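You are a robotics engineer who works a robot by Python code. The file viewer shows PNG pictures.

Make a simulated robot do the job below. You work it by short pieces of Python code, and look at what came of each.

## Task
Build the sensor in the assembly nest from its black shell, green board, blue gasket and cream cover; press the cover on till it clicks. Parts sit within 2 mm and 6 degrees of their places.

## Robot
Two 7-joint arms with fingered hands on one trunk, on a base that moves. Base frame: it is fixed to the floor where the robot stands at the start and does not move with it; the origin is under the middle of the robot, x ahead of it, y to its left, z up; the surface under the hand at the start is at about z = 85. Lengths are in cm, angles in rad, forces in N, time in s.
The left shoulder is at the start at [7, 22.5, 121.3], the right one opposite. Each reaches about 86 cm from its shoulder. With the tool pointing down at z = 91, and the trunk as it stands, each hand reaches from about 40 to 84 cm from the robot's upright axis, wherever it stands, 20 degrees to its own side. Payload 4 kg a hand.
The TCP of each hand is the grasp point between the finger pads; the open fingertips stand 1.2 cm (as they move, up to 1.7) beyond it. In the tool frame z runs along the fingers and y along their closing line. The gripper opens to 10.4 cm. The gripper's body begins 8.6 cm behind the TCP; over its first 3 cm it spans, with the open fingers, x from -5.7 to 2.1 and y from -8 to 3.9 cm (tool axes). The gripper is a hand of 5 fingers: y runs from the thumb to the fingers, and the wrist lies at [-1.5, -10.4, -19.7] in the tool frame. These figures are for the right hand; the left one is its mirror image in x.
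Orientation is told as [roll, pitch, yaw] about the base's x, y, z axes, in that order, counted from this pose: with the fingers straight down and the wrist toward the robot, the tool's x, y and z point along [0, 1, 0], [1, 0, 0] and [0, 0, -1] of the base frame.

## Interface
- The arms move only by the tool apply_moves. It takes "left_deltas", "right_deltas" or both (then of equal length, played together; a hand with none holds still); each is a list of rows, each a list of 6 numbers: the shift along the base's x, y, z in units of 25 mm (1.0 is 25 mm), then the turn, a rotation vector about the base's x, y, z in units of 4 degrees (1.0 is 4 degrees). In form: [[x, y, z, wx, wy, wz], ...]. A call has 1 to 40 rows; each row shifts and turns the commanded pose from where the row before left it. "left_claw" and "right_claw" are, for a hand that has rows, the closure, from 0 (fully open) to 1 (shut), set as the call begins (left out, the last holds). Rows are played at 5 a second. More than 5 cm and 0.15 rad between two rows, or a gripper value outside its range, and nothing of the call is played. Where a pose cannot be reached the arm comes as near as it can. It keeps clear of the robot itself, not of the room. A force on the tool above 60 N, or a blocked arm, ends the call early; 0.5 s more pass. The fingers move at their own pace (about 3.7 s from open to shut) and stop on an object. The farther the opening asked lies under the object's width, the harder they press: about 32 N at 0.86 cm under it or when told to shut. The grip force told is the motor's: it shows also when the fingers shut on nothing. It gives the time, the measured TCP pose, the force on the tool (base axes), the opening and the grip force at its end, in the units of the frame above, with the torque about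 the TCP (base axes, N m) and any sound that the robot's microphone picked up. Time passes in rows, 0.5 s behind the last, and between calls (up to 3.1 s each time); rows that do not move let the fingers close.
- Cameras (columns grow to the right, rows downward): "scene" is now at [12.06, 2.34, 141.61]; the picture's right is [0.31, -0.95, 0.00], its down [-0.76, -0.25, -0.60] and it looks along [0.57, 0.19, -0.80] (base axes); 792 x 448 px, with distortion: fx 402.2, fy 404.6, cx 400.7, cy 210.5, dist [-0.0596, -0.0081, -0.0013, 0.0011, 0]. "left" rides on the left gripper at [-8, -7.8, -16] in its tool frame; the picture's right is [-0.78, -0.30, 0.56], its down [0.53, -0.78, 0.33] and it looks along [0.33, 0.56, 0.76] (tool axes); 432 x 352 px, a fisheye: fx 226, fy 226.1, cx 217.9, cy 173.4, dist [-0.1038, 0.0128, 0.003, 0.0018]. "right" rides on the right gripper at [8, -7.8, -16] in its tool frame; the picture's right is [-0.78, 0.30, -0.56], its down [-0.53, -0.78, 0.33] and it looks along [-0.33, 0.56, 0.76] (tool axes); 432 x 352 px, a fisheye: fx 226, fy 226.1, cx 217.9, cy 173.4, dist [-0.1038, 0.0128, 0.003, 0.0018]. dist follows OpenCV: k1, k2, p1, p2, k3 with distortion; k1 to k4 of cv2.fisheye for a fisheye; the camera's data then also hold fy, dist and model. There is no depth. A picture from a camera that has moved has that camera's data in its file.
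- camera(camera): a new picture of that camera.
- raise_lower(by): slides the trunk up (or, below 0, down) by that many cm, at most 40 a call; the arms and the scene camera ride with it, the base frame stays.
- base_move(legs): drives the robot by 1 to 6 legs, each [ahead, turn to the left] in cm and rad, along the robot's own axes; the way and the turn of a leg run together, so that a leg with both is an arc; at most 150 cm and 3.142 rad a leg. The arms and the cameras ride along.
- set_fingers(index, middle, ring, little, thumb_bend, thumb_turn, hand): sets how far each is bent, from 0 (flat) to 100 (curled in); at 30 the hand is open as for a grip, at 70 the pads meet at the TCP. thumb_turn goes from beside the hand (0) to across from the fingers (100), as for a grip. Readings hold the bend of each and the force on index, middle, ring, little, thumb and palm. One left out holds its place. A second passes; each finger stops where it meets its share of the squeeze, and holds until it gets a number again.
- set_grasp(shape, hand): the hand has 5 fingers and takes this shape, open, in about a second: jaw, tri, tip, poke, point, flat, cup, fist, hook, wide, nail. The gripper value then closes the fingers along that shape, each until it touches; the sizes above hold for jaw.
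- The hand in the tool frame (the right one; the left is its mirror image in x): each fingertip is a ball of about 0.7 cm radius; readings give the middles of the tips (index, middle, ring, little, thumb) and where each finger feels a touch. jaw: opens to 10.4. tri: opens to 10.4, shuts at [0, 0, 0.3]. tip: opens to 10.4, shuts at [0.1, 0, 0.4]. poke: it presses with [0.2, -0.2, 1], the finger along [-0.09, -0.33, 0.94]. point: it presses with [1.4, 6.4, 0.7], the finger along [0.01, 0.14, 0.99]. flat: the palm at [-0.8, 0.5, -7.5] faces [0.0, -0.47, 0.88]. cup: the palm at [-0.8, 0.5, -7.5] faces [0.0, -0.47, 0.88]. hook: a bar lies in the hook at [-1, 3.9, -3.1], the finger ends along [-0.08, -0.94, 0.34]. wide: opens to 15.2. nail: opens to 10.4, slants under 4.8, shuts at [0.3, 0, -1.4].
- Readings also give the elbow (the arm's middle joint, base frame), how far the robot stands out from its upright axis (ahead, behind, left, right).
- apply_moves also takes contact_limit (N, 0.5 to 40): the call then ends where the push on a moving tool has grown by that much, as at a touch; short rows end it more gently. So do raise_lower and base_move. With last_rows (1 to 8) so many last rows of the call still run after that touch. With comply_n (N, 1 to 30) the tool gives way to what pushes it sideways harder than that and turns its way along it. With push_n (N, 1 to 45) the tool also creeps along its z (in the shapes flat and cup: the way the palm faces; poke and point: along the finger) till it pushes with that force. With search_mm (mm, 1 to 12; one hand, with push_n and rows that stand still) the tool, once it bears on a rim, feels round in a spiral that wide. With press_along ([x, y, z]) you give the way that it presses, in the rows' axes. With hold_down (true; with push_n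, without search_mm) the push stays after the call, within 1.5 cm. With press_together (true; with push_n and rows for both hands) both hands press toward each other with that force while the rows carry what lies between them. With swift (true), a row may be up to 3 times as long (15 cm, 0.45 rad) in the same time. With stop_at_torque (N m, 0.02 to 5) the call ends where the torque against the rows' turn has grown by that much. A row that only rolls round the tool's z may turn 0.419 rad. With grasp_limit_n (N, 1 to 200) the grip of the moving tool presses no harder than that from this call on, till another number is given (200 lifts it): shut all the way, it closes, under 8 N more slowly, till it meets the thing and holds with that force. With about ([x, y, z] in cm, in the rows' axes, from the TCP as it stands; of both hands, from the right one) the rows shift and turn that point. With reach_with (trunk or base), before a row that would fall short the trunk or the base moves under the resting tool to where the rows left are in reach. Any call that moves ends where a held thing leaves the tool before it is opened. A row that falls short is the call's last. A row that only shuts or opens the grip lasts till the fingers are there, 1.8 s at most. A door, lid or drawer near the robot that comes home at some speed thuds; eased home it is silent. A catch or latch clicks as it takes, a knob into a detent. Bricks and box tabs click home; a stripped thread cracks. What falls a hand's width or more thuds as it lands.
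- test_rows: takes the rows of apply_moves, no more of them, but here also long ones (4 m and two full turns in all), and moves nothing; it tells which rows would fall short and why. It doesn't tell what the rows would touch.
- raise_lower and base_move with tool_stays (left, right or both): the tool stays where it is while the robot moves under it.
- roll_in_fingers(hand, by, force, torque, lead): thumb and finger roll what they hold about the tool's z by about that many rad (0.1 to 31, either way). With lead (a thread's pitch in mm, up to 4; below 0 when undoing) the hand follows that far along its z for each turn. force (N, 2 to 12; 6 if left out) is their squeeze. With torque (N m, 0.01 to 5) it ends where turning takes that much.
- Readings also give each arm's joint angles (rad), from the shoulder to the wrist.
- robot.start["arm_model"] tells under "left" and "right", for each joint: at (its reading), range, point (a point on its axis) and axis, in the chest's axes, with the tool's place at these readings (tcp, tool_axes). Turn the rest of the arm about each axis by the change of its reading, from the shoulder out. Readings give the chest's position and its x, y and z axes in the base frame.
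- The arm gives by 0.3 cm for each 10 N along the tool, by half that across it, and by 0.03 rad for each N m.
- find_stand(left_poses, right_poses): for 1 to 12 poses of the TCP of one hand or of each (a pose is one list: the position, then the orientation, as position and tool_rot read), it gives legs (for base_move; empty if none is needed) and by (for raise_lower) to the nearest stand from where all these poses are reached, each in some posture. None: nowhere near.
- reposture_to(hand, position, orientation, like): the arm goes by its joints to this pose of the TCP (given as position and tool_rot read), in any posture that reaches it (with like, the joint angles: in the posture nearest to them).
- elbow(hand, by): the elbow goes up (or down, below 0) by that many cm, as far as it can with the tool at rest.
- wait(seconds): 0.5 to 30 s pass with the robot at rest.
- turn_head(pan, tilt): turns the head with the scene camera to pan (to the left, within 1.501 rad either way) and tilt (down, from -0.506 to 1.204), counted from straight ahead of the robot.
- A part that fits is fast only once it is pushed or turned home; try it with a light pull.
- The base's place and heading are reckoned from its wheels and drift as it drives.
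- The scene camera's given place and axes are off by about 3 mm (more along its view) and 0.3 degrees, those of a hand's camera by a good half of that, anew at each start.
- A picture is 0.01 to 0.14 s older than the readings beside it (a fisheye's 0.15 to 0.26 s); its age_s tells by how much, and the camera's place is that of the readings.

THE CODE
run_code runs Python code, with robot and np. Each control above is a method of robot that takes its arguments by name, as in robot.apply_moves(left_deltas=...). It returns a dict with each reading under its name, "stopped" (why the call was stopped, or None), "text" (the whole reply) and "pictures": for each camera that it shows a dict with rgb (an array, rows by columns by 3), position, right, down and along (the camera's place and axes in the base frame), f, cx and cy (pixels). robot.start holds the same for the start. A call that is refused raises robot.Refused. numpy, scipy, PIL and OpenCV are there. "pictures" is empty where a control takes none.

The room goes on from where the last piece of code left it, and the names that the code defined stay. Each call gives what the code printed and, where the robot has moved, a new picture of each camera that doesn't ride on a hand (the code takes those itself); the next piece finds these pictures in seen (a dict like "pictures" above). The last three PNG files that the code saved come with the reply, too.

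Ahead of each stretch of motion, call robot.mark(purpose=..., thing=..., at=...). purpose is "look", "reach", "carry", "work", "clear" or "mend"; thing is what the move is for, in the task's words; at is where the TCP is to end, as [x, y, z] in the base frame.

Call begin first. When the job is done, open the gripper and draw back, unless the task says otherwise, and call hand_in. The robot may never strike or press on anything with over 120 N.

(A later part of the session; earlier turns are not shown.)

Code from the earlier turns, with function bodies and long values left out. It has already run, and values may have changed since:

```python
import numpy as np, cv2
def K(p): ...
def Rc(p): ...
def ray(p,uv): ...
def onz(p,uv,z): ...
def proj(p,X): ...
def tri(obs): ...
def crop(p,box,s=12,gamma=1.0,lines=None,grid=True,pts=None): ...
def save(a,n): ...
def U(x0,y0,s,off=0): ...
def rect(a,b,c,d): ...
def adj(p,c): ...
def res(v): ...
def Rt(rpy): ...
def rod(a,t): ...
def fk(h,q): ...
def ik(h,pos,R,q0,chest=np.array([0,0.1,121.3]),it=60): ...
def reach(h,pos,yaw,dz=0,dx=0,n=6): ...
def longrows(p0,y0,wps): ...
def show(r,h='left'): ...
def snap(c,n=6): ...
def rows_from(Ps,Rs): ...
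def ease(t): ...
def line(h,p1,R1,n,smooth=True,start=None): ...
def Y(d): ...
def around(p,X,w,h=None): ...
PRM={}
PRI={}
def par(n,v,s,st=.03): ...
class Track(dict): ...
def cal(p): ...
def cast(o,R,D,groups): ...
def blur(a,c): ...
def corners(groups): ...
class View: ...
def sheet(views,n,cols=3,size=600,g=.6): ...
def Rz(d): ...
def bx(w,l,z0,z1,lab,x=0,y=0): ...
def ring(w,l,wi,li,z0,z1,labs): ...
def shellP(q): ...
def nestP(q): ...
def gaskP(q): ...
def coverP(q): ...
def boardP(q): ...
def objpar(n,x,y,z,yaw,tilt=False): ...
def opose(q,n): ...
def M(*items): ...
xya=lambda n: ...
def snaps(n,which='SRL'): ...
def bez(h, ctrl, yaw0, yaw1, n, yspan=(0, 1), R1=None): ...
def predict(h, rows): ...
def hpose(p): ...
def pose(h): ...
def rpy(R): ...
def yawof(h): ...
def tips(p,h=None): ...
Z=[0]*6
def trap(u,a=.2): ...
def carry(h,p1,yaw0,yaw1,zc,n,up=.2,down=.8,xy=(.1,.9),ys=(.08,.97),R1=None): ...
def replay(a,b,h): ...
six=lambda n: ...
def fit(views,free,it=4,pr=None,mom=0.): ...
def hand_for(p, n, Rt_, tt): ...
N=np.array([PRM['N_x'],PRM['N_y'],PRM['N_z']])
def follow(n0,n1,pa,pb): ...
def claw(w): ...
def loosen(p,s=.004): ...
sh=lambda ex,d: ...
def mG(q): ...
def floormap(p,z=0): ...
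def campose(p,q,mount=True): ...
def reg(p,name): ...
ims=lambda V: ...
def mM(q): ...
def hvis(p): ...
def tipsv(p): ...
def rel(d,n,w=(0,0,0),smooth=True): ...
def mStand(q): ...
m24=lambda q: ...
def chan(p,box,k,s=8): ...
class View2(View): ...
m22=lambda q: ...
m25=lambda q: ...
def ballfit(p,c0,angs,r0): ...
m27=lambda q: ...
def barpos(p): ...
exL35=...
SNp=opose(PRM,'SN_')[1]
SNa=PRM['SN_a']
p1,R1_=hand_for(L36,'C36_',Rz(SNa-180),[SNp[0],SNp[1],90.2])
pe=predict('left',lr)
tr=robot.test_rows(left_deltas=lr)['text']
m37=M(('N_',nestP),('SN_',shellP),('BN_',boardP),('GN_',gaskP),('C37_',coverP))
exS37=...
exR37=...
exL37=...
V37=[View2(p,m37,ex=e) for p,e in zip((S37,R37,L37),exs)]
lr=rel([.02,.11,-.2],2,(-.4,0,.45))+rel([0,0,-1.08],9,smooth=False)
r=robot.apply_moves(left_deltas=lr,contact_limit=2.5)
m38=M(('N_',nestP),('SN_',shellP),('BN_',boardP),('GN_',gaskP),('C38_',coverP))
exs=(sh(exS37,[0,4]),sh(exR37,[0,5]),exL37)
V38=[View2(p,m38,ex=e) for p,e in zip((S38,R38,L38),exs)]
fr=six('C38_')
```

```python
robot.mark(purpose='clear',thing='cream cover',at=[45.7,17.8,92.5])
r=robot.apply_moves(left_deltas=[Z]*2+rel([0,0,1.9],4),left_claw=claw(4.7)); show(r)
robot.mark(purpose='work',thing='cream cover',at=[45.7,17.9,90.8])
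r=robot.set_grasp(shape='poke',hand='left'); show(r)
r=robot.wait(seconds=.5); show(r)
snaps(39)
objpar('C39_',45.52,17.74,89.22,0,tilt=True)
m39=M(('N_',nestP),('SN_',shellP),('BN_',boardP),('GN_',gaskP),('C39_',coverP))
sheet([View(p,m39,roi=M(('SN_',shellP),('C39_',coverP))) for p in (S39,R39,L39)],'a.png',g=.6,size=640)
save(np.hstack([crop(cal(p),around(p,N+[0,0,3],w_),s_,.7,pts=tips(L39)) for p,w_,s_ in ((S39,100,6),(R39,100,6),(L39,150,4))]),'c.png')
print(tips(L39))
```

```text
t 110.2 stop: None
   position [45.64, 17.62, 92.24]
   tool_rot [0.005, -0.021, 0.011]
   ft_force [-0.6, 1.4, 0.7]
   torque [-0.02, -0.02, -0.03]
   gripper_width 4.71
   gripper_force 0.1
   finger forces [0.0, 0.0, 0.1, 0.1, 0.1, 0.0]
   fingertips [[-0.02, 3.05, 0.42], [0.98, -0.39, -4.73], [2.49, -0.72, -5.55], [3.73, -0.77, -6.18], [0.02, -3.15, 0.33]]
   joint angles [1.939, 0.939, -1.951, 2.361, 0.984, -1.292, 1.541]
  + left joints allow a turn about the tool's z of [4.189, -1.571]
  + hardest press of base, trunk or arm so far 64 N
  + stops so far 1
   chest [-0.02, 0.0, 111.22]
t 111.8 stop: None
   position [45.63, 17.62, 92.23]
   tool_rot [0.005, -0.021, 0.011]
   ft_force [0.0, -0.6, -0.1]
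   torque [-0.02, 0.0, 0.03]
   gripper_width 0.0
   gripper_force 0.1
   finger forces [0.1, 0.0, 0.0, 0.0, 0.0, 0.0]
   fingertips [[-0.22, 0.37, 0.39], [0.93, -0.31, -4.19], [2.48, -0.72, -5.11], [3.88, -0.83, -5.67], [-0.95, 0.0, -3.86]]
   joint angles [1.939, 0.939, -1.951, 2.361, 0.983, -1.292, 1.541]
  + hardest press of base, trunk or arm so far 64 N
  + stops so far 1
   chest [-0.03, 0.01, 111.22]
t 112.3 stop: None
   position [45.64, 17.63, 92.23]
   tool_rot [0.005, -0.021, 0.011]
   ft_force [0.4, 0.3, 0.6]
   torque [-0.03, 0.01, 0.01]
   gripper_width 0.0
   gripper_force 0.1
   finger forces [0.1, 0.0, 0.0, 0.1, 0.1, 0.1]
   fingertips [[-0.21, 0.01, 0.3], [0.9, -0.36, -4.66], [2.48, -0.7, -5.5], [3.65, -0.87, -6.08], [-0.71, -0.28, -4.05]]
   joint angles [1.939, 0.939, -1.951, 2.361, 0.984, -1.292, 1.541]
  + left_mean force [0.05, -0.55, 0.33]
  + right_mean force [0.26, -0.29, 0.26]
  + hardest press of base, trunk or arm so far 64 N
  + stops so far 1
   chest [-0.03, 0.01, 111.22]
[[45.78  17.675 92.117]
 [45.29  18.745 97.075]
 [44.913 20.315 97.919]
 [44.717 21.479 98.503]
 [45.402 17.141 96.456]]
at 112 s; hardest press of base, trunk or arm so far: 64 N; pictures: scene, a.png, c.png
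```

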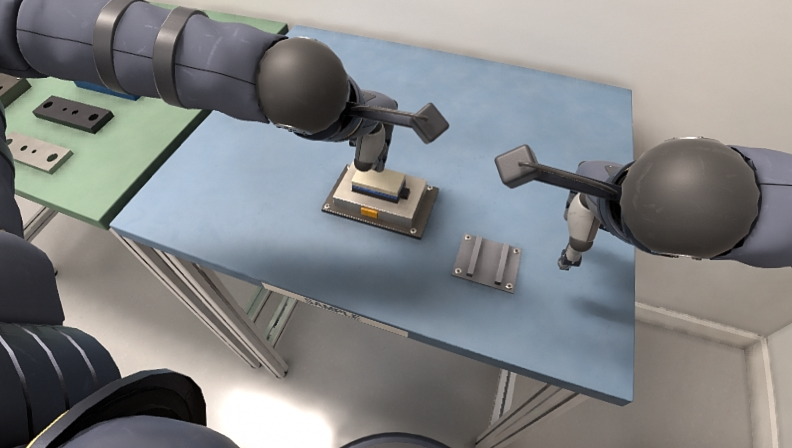

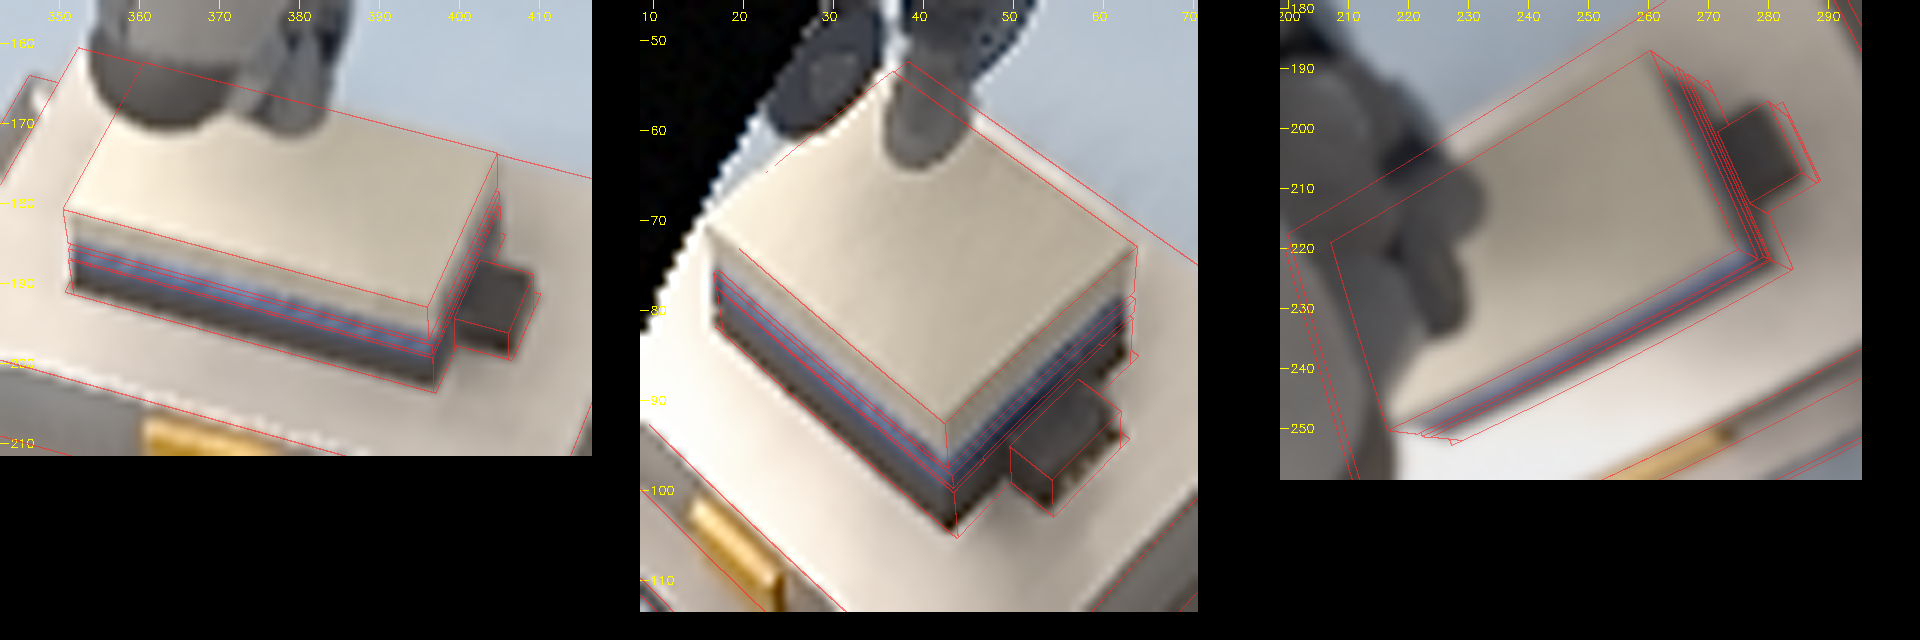

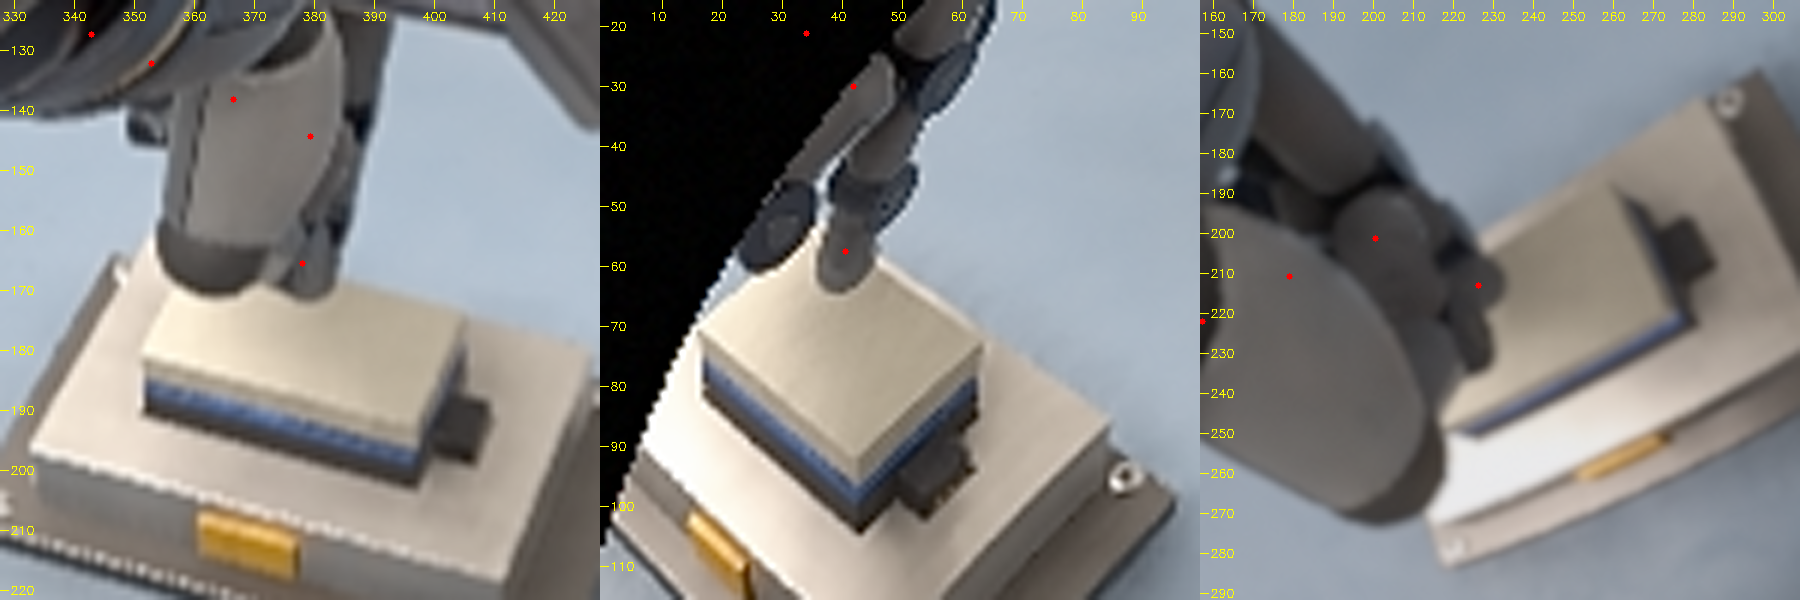

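```python
r=robot.apply_moves(left_deltas=rel([-.17,.14,-.85],3)+rel([0,0,-.6],5,smooth=False),contact_limit=3); show(r)
r=robot.apply_moves(left_deltas=[Z]*6,push_n=15,press_along=[0,0,-1]); show(r); print(r['text'][-400:])
snaps(40)
sheet([View(p,m39,roi=M(('SN_',shellP),('C39_',coverP))) for p in (S40,R40,L40)],'a.png',g=.6,size=640)
```

```text
t 114.3 stop: stopped in row 7 (left hand): the force on the tool changed by as much as was asked; the commanded pose now lies on the row's line, as far along as the tool got
   position [45.4, 17.98, 91.23]
   tool_rot [0.005, -0.021, 0.011]
   ft_force [0.0, 0.6, 0.5]
   torque [0.01, -0.01, 0.01]
   gripper_width 0.0
   gripper_force 0.0
   finger forces [0.1, 0.0, 0.0, 0.0, 0.0, 0.0]
   fingertips [[-0.21, 0.01, 0.3], [0.9, -0.36, -4.66], [2.48, -0.7, -5.5], [3.65, -0.87, -6.08], [-0.56, -0.3, -4.13]]
   joint angles [1.911, 0.946, -1.963, 2.368, 0.944, -1.286, 1.553]
  + left joints allow a turn about the tool's z of [4.189, -1.571]
  + heard snap
  + hardest press of base, trunk or arm so far 64 N
  + stops so far 1
  + stopped in row 7 (left hand) the force on the tool changed by as much as was asked; the commanded pose now lies on the row's line, as far along as the tool got
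   chest [-0.04, 0.0, 111.22]
t 115.6 stop: None
   position [45.46, 17.8, 91.07]
   tool_rot [-0.001, -0.037, 0.013]
   ft_force [1.3, 2.7, 14.0]
   torque [-0.05, -0.06, 0.0]
   gripper_width 0.0
   gripper_force 0.0
   finger forces [13.5, 0.1, 0.0, 0.0, 0.0, 0.0]
   fingertips [[-0.33, -0.21, 0.22], [0.9, -0.36, -4.66], [2.48, -0.7, -5.5], [3.65, -0.87, -6.08], [-0.56, -0.43, -4.19]]
   joint angles [1.899, 0.948, -1.965, 2.368, 0.916, -1.281, 1.564]
  + left_mean force [1.07, 2.37, 12.26]
  + left_touch [[-0.51, 0.12, 0.99], None, None, None, None]
  + right_mean force [-0.06, 0.2, 0.02]
  + left joints allow a turn about the tool's z of [4.189, -1.571]
  + hardest press of base, trunk or arm so far 64 N
  + stops so far 1
   chest [0.04, 0.03, 111.15]
12.29]
left joints allow a turn about the tool's z of: [4.189, -1.571]
trunk travel left (down, up): [-60.6, 33.4]
robot x, y, heading: [0.1, 0.06, 0.008]
stands out: [49.8, 27.0, 55.4, 46.0]
chest position: [0.04, 0.03, 111.15]
chest axes: [[1.0, 0.0094, 0.001], [-0.0094, 1.0, 0.0], [-0.001, 0.0, 1.0]]
head pan, tilt: [0.319, 0.925]
hardest press of base, trunk or arm so far: 64 N
stops so far: 1
at 116 s; hardest press of base, trunk or arm so far: 64 N; pictures: scene, a.png
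```

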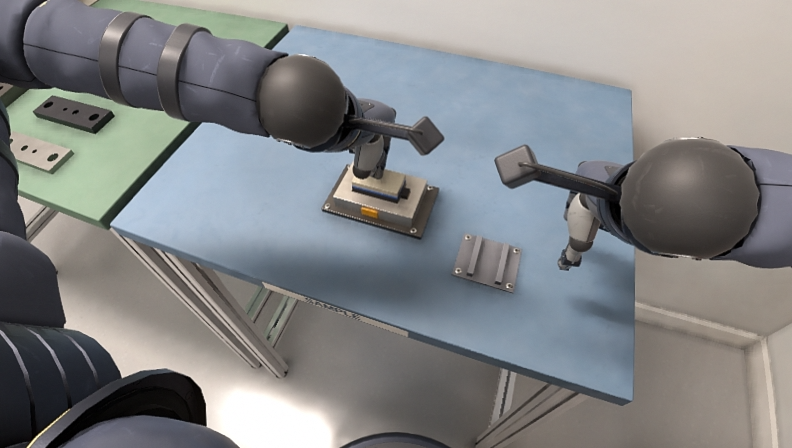

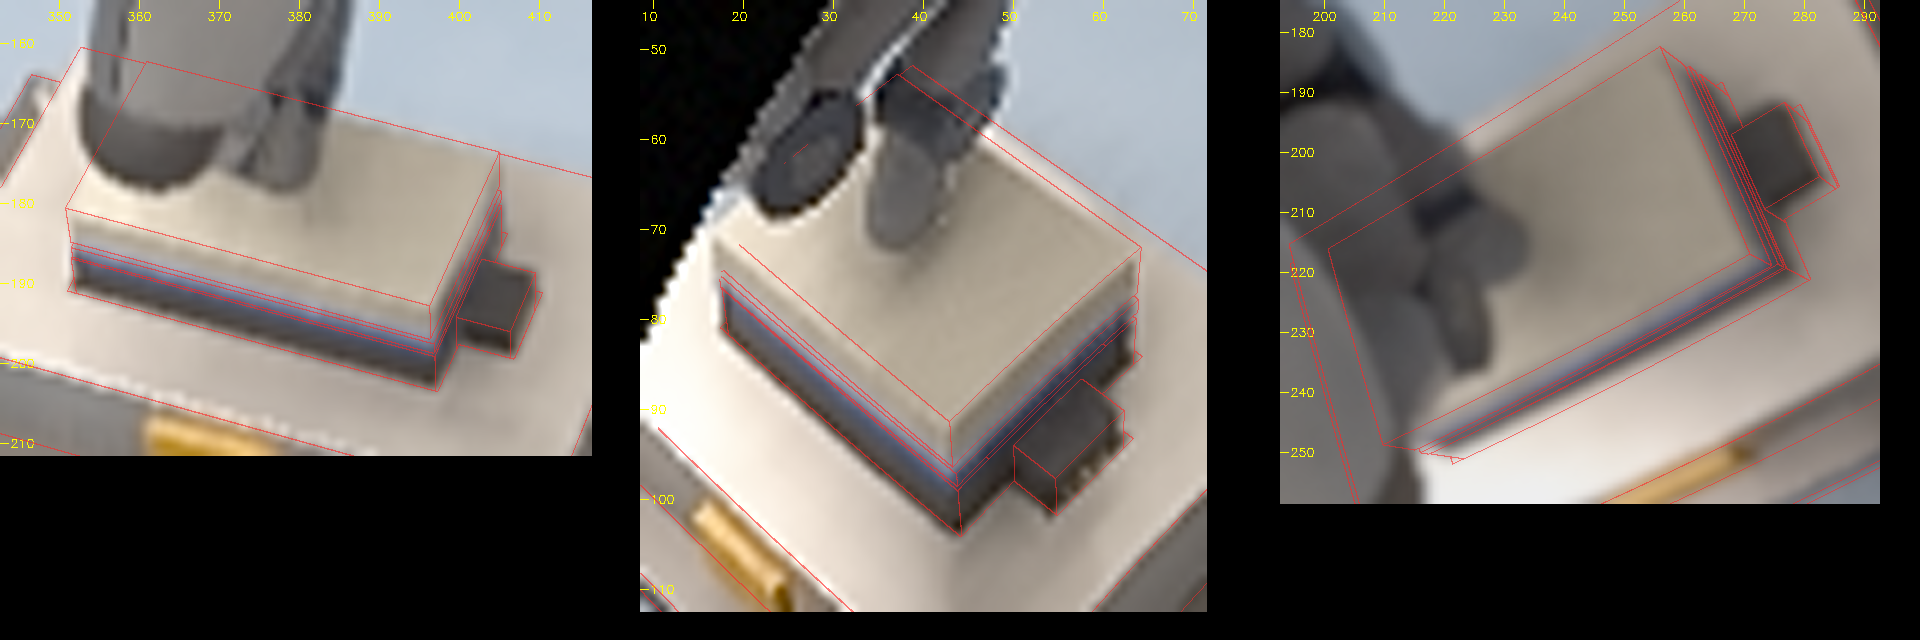

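```python
ex39=([[(320,120),(440,120),(440,155),(390,150),(386,168),(382,174),(360,174),(351,166),(351,152),(320,152)],exS37[1]],[[(0,0),(80,0),(55,48),(46,64),(38,67),(33,62),(22,64),(0,64)],exR37[1]],[[(140,120),(200,160),(218,188),(230,202),(236,212),(232,222),(232,236),(222,239),(220,262),(205,275),(140,275)],[(245,258),(275,245),(278,254),(248,266)]])
ex40=(sh(ex39[0][:1],[0,7])+[exS37[1]],sh(ex39[1][:1],[-1,9])+[exR37[1]],ex39[2])
objpar('C40_',45.5,17.73,89.05,0,tilt=True)
m40=M(('N_',nestP),('SN_',shellP),('GN_',gaskP),('C40_',coverP))
V39=[View2(p,m39,ex=e) for p,e in zip((S39,R39,L39),ex39)]; V40=[View2(p,m40,ex=e) for p,e in zip((S40,R40,L40),ex40)]
fr=six('C39_')+six('C40_'); fit(V39+V40,fr+ims(V39+V40),14,pr=fr,mom=.6)
save(np.vstack([np.hstack([crop(p,around(p,N+[0,0,1],w_,h_),s_,.7) for p,w_,h_,s_ in ((S,75,55,10),(R,66,55,10))]) for S,R in ((S39,R39),(S40,R40))]),'c.png')
```

```text
C39_x=45.532(0.017), C39_y=17.725(0.021), C39_z=89.271(0.021), C39_a=0.770(0.328), C39_r=0.477(0.475), C39_p=0.089(0.585), C40_x=45.480(0.020), C40_y=17.710(0.025), C40_z=89.165(0.024), C40_a=0.570(0.366), C40_r=0.195(0.531), C40_p=0.204(0.711) | last step 0.77
at 116 s; hardest press of base, trunk or arm so far: 64 N; pictures: c.png
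```

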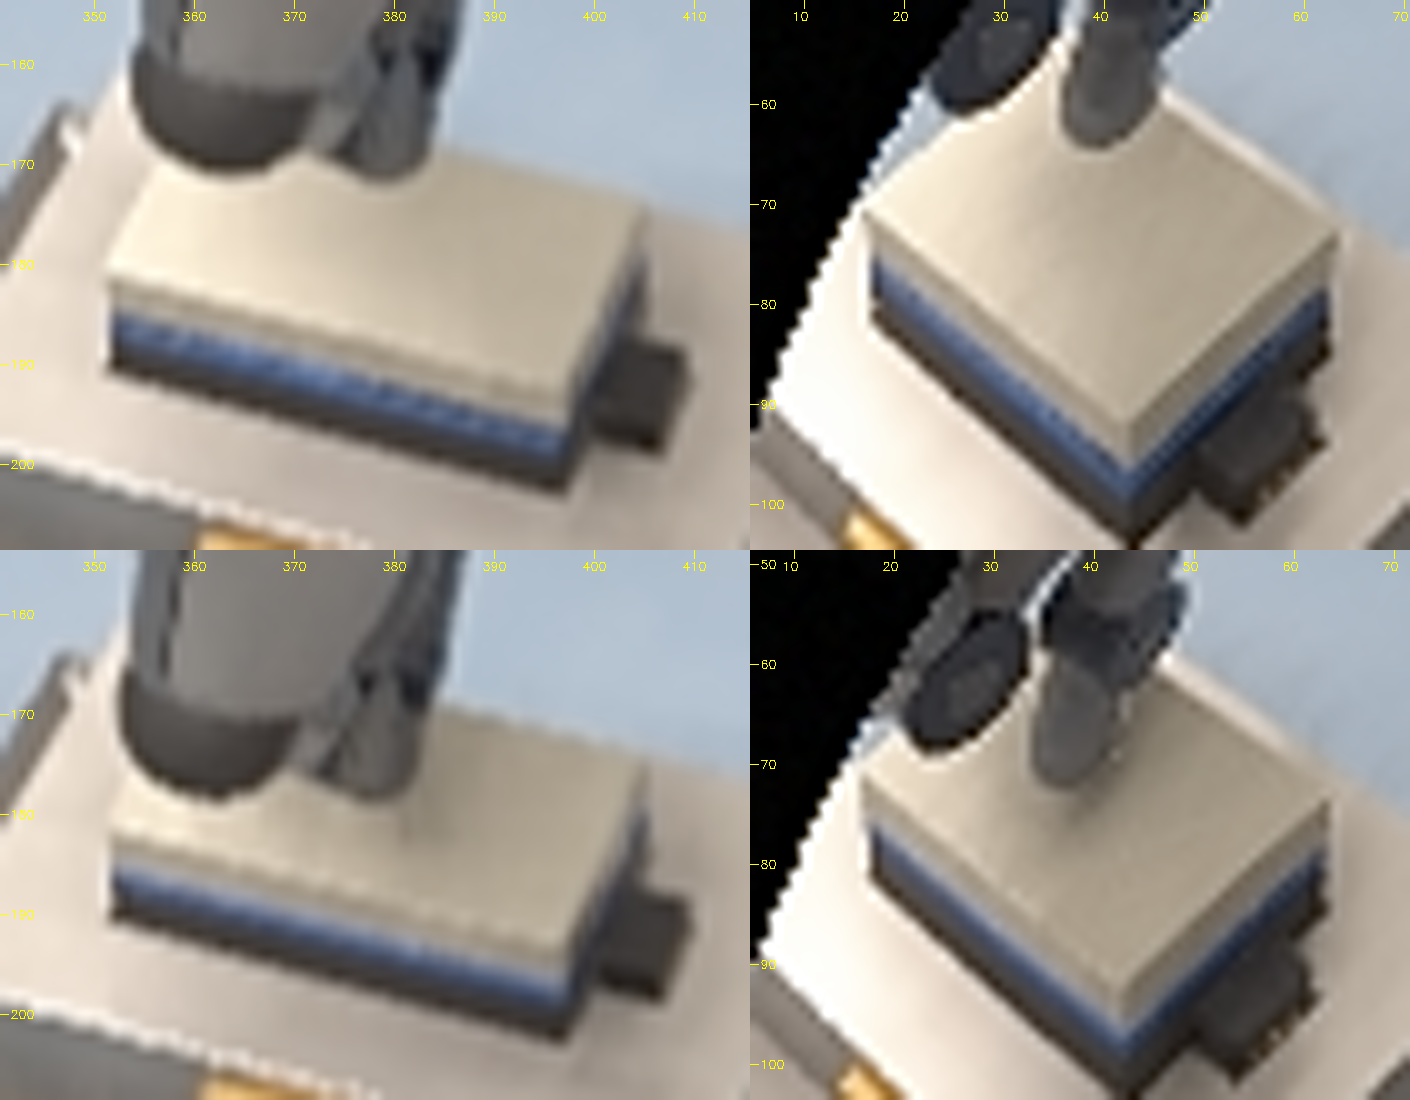

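```python
r=robot.apply_moves(left_deltas=[Z]*5,push_n=25,press_along=[0,0,-1]); show(r)
snaps(41)
objpar('C41_',45.48,17.71,89.15,.4,tilt=True)
m41=M(('N_',nestP),('SN_',shellP),('GN_',gaskP),('C41_',coverP))
V41=[View2(p,m41,ex=e) for p,e in zip((S41,R41,L41),ex40)]
fit(V41,ims(V41),6,pr=[],mom=.6)
fr=six('C41_'); fit(V41,fr+ims(V41),14,pr=fr,mom=.6)
save(np.vstack([np.hstack([crop(p,around(p,N+[0,0,1],w_,h_),s_,.7) for p,w_,h_,s_ in ((S,75,55,10),(R,66,55,10))]) for S,R in ((S40,R40),(S41,R41))]),'c.png')
```

```text
t 116.9 stop: None
   position [45.58, 17.9, 91.15]
   tool_rot [-0.002, -0.043, 0.012]
   ft_force [0.2, 3.5, 25.9]
   torque [-0.12, -0.06, -0.01]
   gripper_width 0.0
   gripper_force 0.0
   finger forces [25.4, 0.1, 0.1, 0.0, 0.1, 0.0]
   fingertips [[-0.33, -0.21, 0.22], [0.9, -0.36, -4.66], [2.48, -0.7, -5.5], [3.65, -0.87, -6.08], [-0.56, -0.43, -4.19]]
   joint angles [1.892, 0.951, -1.963, 2.372, 0.902, -1.279, 1.567]
  + left_mean force [1.06, 4.58, 23.09]
  + left_touch [[-0.52, 0.15, 1.06], None, None, None, None]
  + right_mean force [-0.08, 0.15, -0.15]
  + left joints allow a turn about the tool's z of [4.189, -1.571]
  + hardest press of base, trunk or arm so far 64 N
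  + stops so far 1
   chest [-0.16, -0.1, 111.09]
 | last step 0.39
C41_x=45.508(0.018), C41_y=17.735(0.028), C41_z=89.109(0.031), C41_a=0.464(0.331), C41_r=0.259(0.622), C41_p=0.119(0.834) | last step 0.18
at 117 s; hardest press of base, trunk or arm so far: 64 N; pictures: scene, c.png
```

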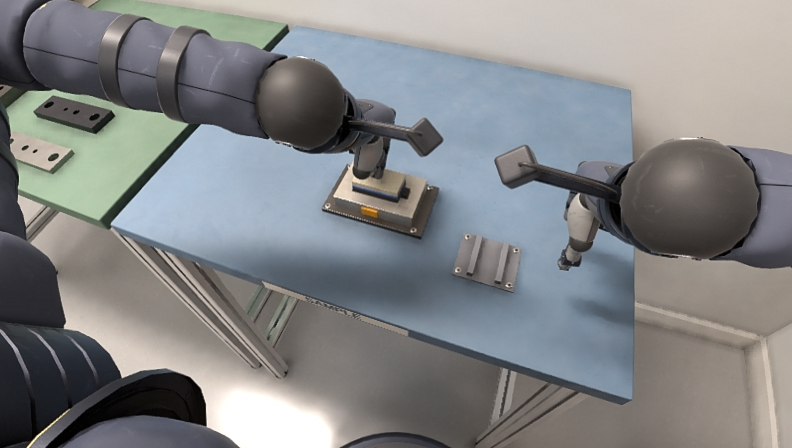

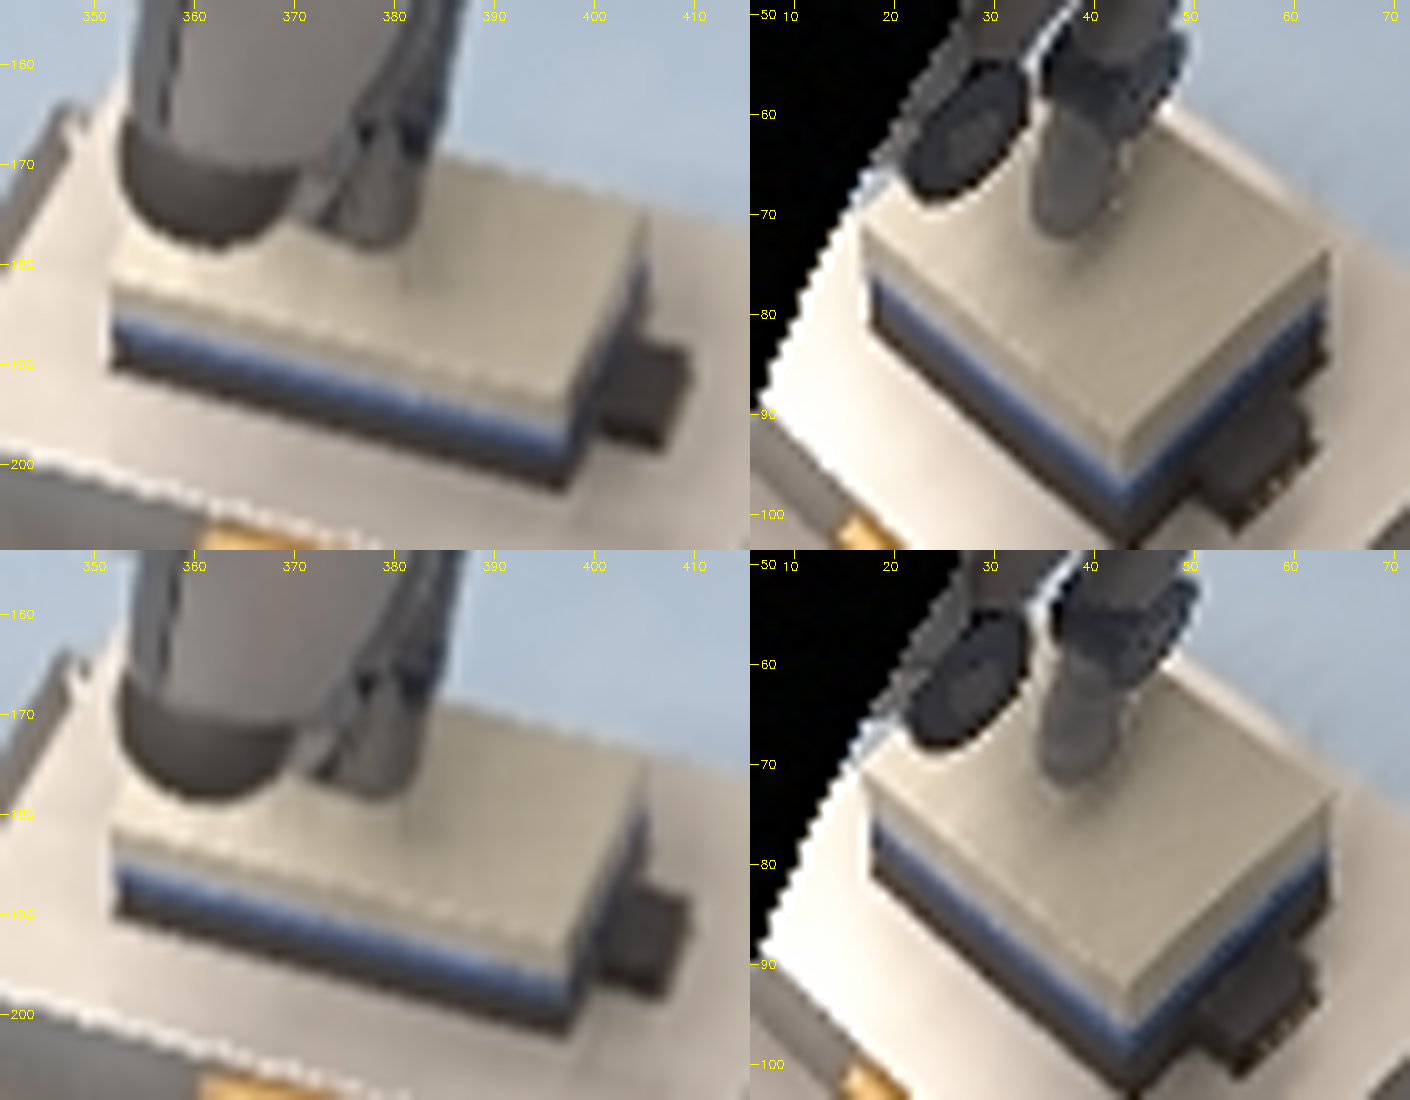

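```python
robot.mark(purpose='clear',thing='cream cover',at=[45,25,100])
lr=bez('left',[[45.5,17.9,96],[45,25,100]],yawof('left'),0,10)
r=robot.apply_moves(left_deltas=lr+[Z]*2); show(r)
snaps(42)
objpar('C42_',45.5,17.72,89.2,.4,tilt=True)
m42=M(('N_',nestP),('SN_',shellP),('GN_',gaskP),('C42_',coverP))
V42=[View2(S42,m42,ex=[exS37[1]]),View2(R42,m42,ex=[exR37[1]]),View2(L42,m42)]
fit(V42,ims(V42),8,pr=[],mom=.6)
fr=six('C42_')+xya('SN_')+xya('GN_'); fit(V42,fr+ims(V42),16,pr=fr,mom=.6); print(opose(PRM,'N_')[1],PRM['N_a'])
save(np.vstack([np.hstack([crop(p,around(p,N+[0,0,1],w_,h_),s_,.7) for p,w_,h_,s_ in ((S,75,55,10),(R,66,55,10))]) for S,R in ((S39,R39),(S42,R42))]),'c.png')
sheet(V42,'a.png',size=640)
```

```text
t 119.4 stop: None
   position [44.91, 24.81, 98.82]
   tool_rot [0.007, 0.015, 0.0]
   ft_force [0.6, 0.6, -0.1]
   torque [0.0, -0.03, -0.01]
   gripper_width 0.0
   gripper_force 0.0
   finger forces [0.0, 0.1, 0.0, 0.0, 0.1, 0.1]
   fingertips [[-0.31, -0.1, 0.37], [0.9, -0.36, -4.66], [2.48, -0.7, -5.5], [3.65, -0.87, -6.08], [-0.55, -0.27, -4.07]]
   joint angles [2.105, 1.204, -1.874, 2.325, 1.269, -1.312, 1.152]
  + left_mean force [-0.13, 0.03, 0.16]
  + right_mean force [0.46, -0.27, 0.14]
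  + left joints allow a turn about the tool's z of [3.84, -2.269]
  + hardest press of base, trunk or arm so far 64 N
  + stops so far 1
   chest [0.12, 0.04, 111.01]
 | last step 0.27
C42_x=45.609(0.015), C42_y=17.700(0.013), C42_z=89.142(0.017), C42_a=0.570(0.220), C42_r=0.069(0.307), C42_p=-0.607(0.399), SN_x=45.646(0.021), SN_y=17.750(0.015), SN_a=180.180(0.306), GN_x=45.458(0.021), GN_y=17.622(0.023), GN_a=-0.567(0.334) | last step 0.37
[45.526 17.759 87.937] 0.14081474957616
at 119 s; hardest press of base, trunk or arm so far: 64 N; pictures: scene, c.png, a.png
```

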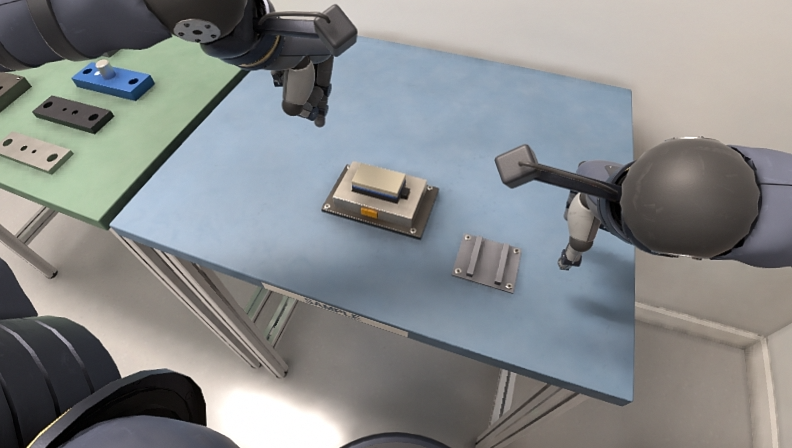

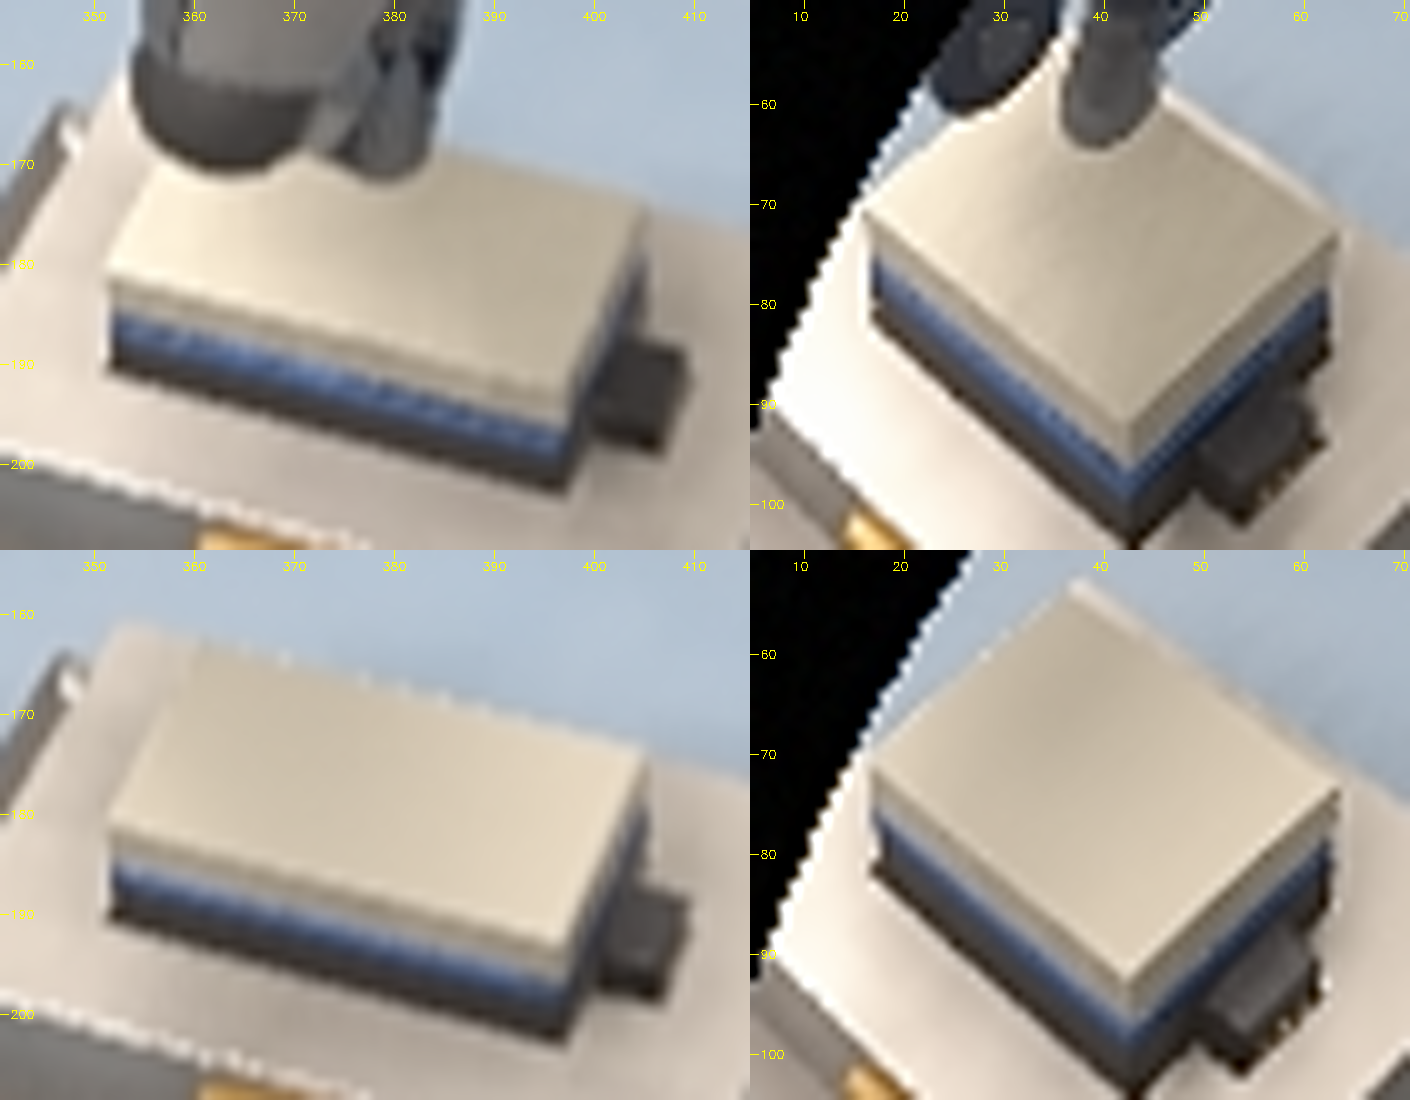

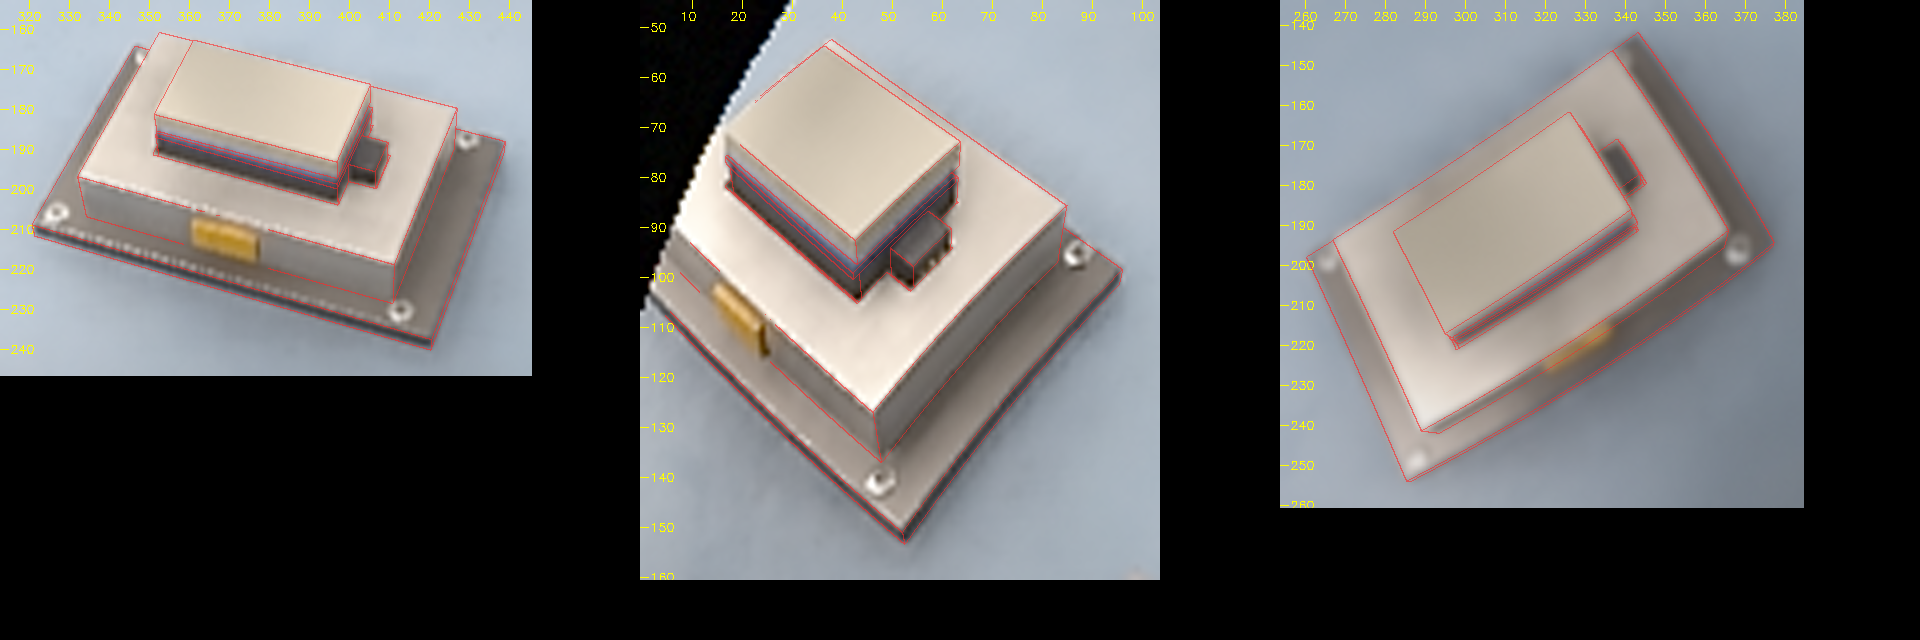

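```python
r=robot.set_grasp(shape='jaw',hand='left'); show(r); print(r['right_gripper_width'],r['right_elbow'])
```

```text
t 120.3 stop: None
   position [44.85, 24.92, 98.69]
   tool_rot [0.007, 0.017, 0.0]
   ft_force [0.0, -0.1, -1.2]
   torque [0.01, 0.03, 0.02]
   gripper_width 9.68
   gripper_force 0.1
   finger forces [0.0, 0.0, 0.0, 0.0, 0.0, 0.1]
   fingertips [[-0.48, 5.61, 0.34], [1.09, 5.66, 0.41], [2.82, 5.47, 0.14], [4.36, 4.84, -1.55], [-0.05, -5.73, 0.34]]
   joint angles [2.103, 1.206, -1.874, 2.325, 1.269, -1.312, 1.152]
  + hardest press of base, trunk or arm so far 64 N
  + stops so far 1
   chest [0.13, 0.05, 111.01]
5.25 [35.59, -39.35, 112.29]
at 120 s; hardest press of base, trunk or arm so far: 64 N; pictures: scene
```

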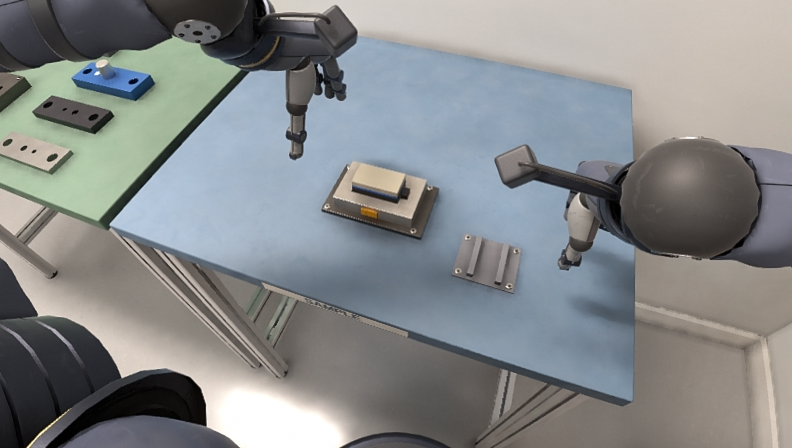

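Request:
hand_in()

```text
Handed in.
```

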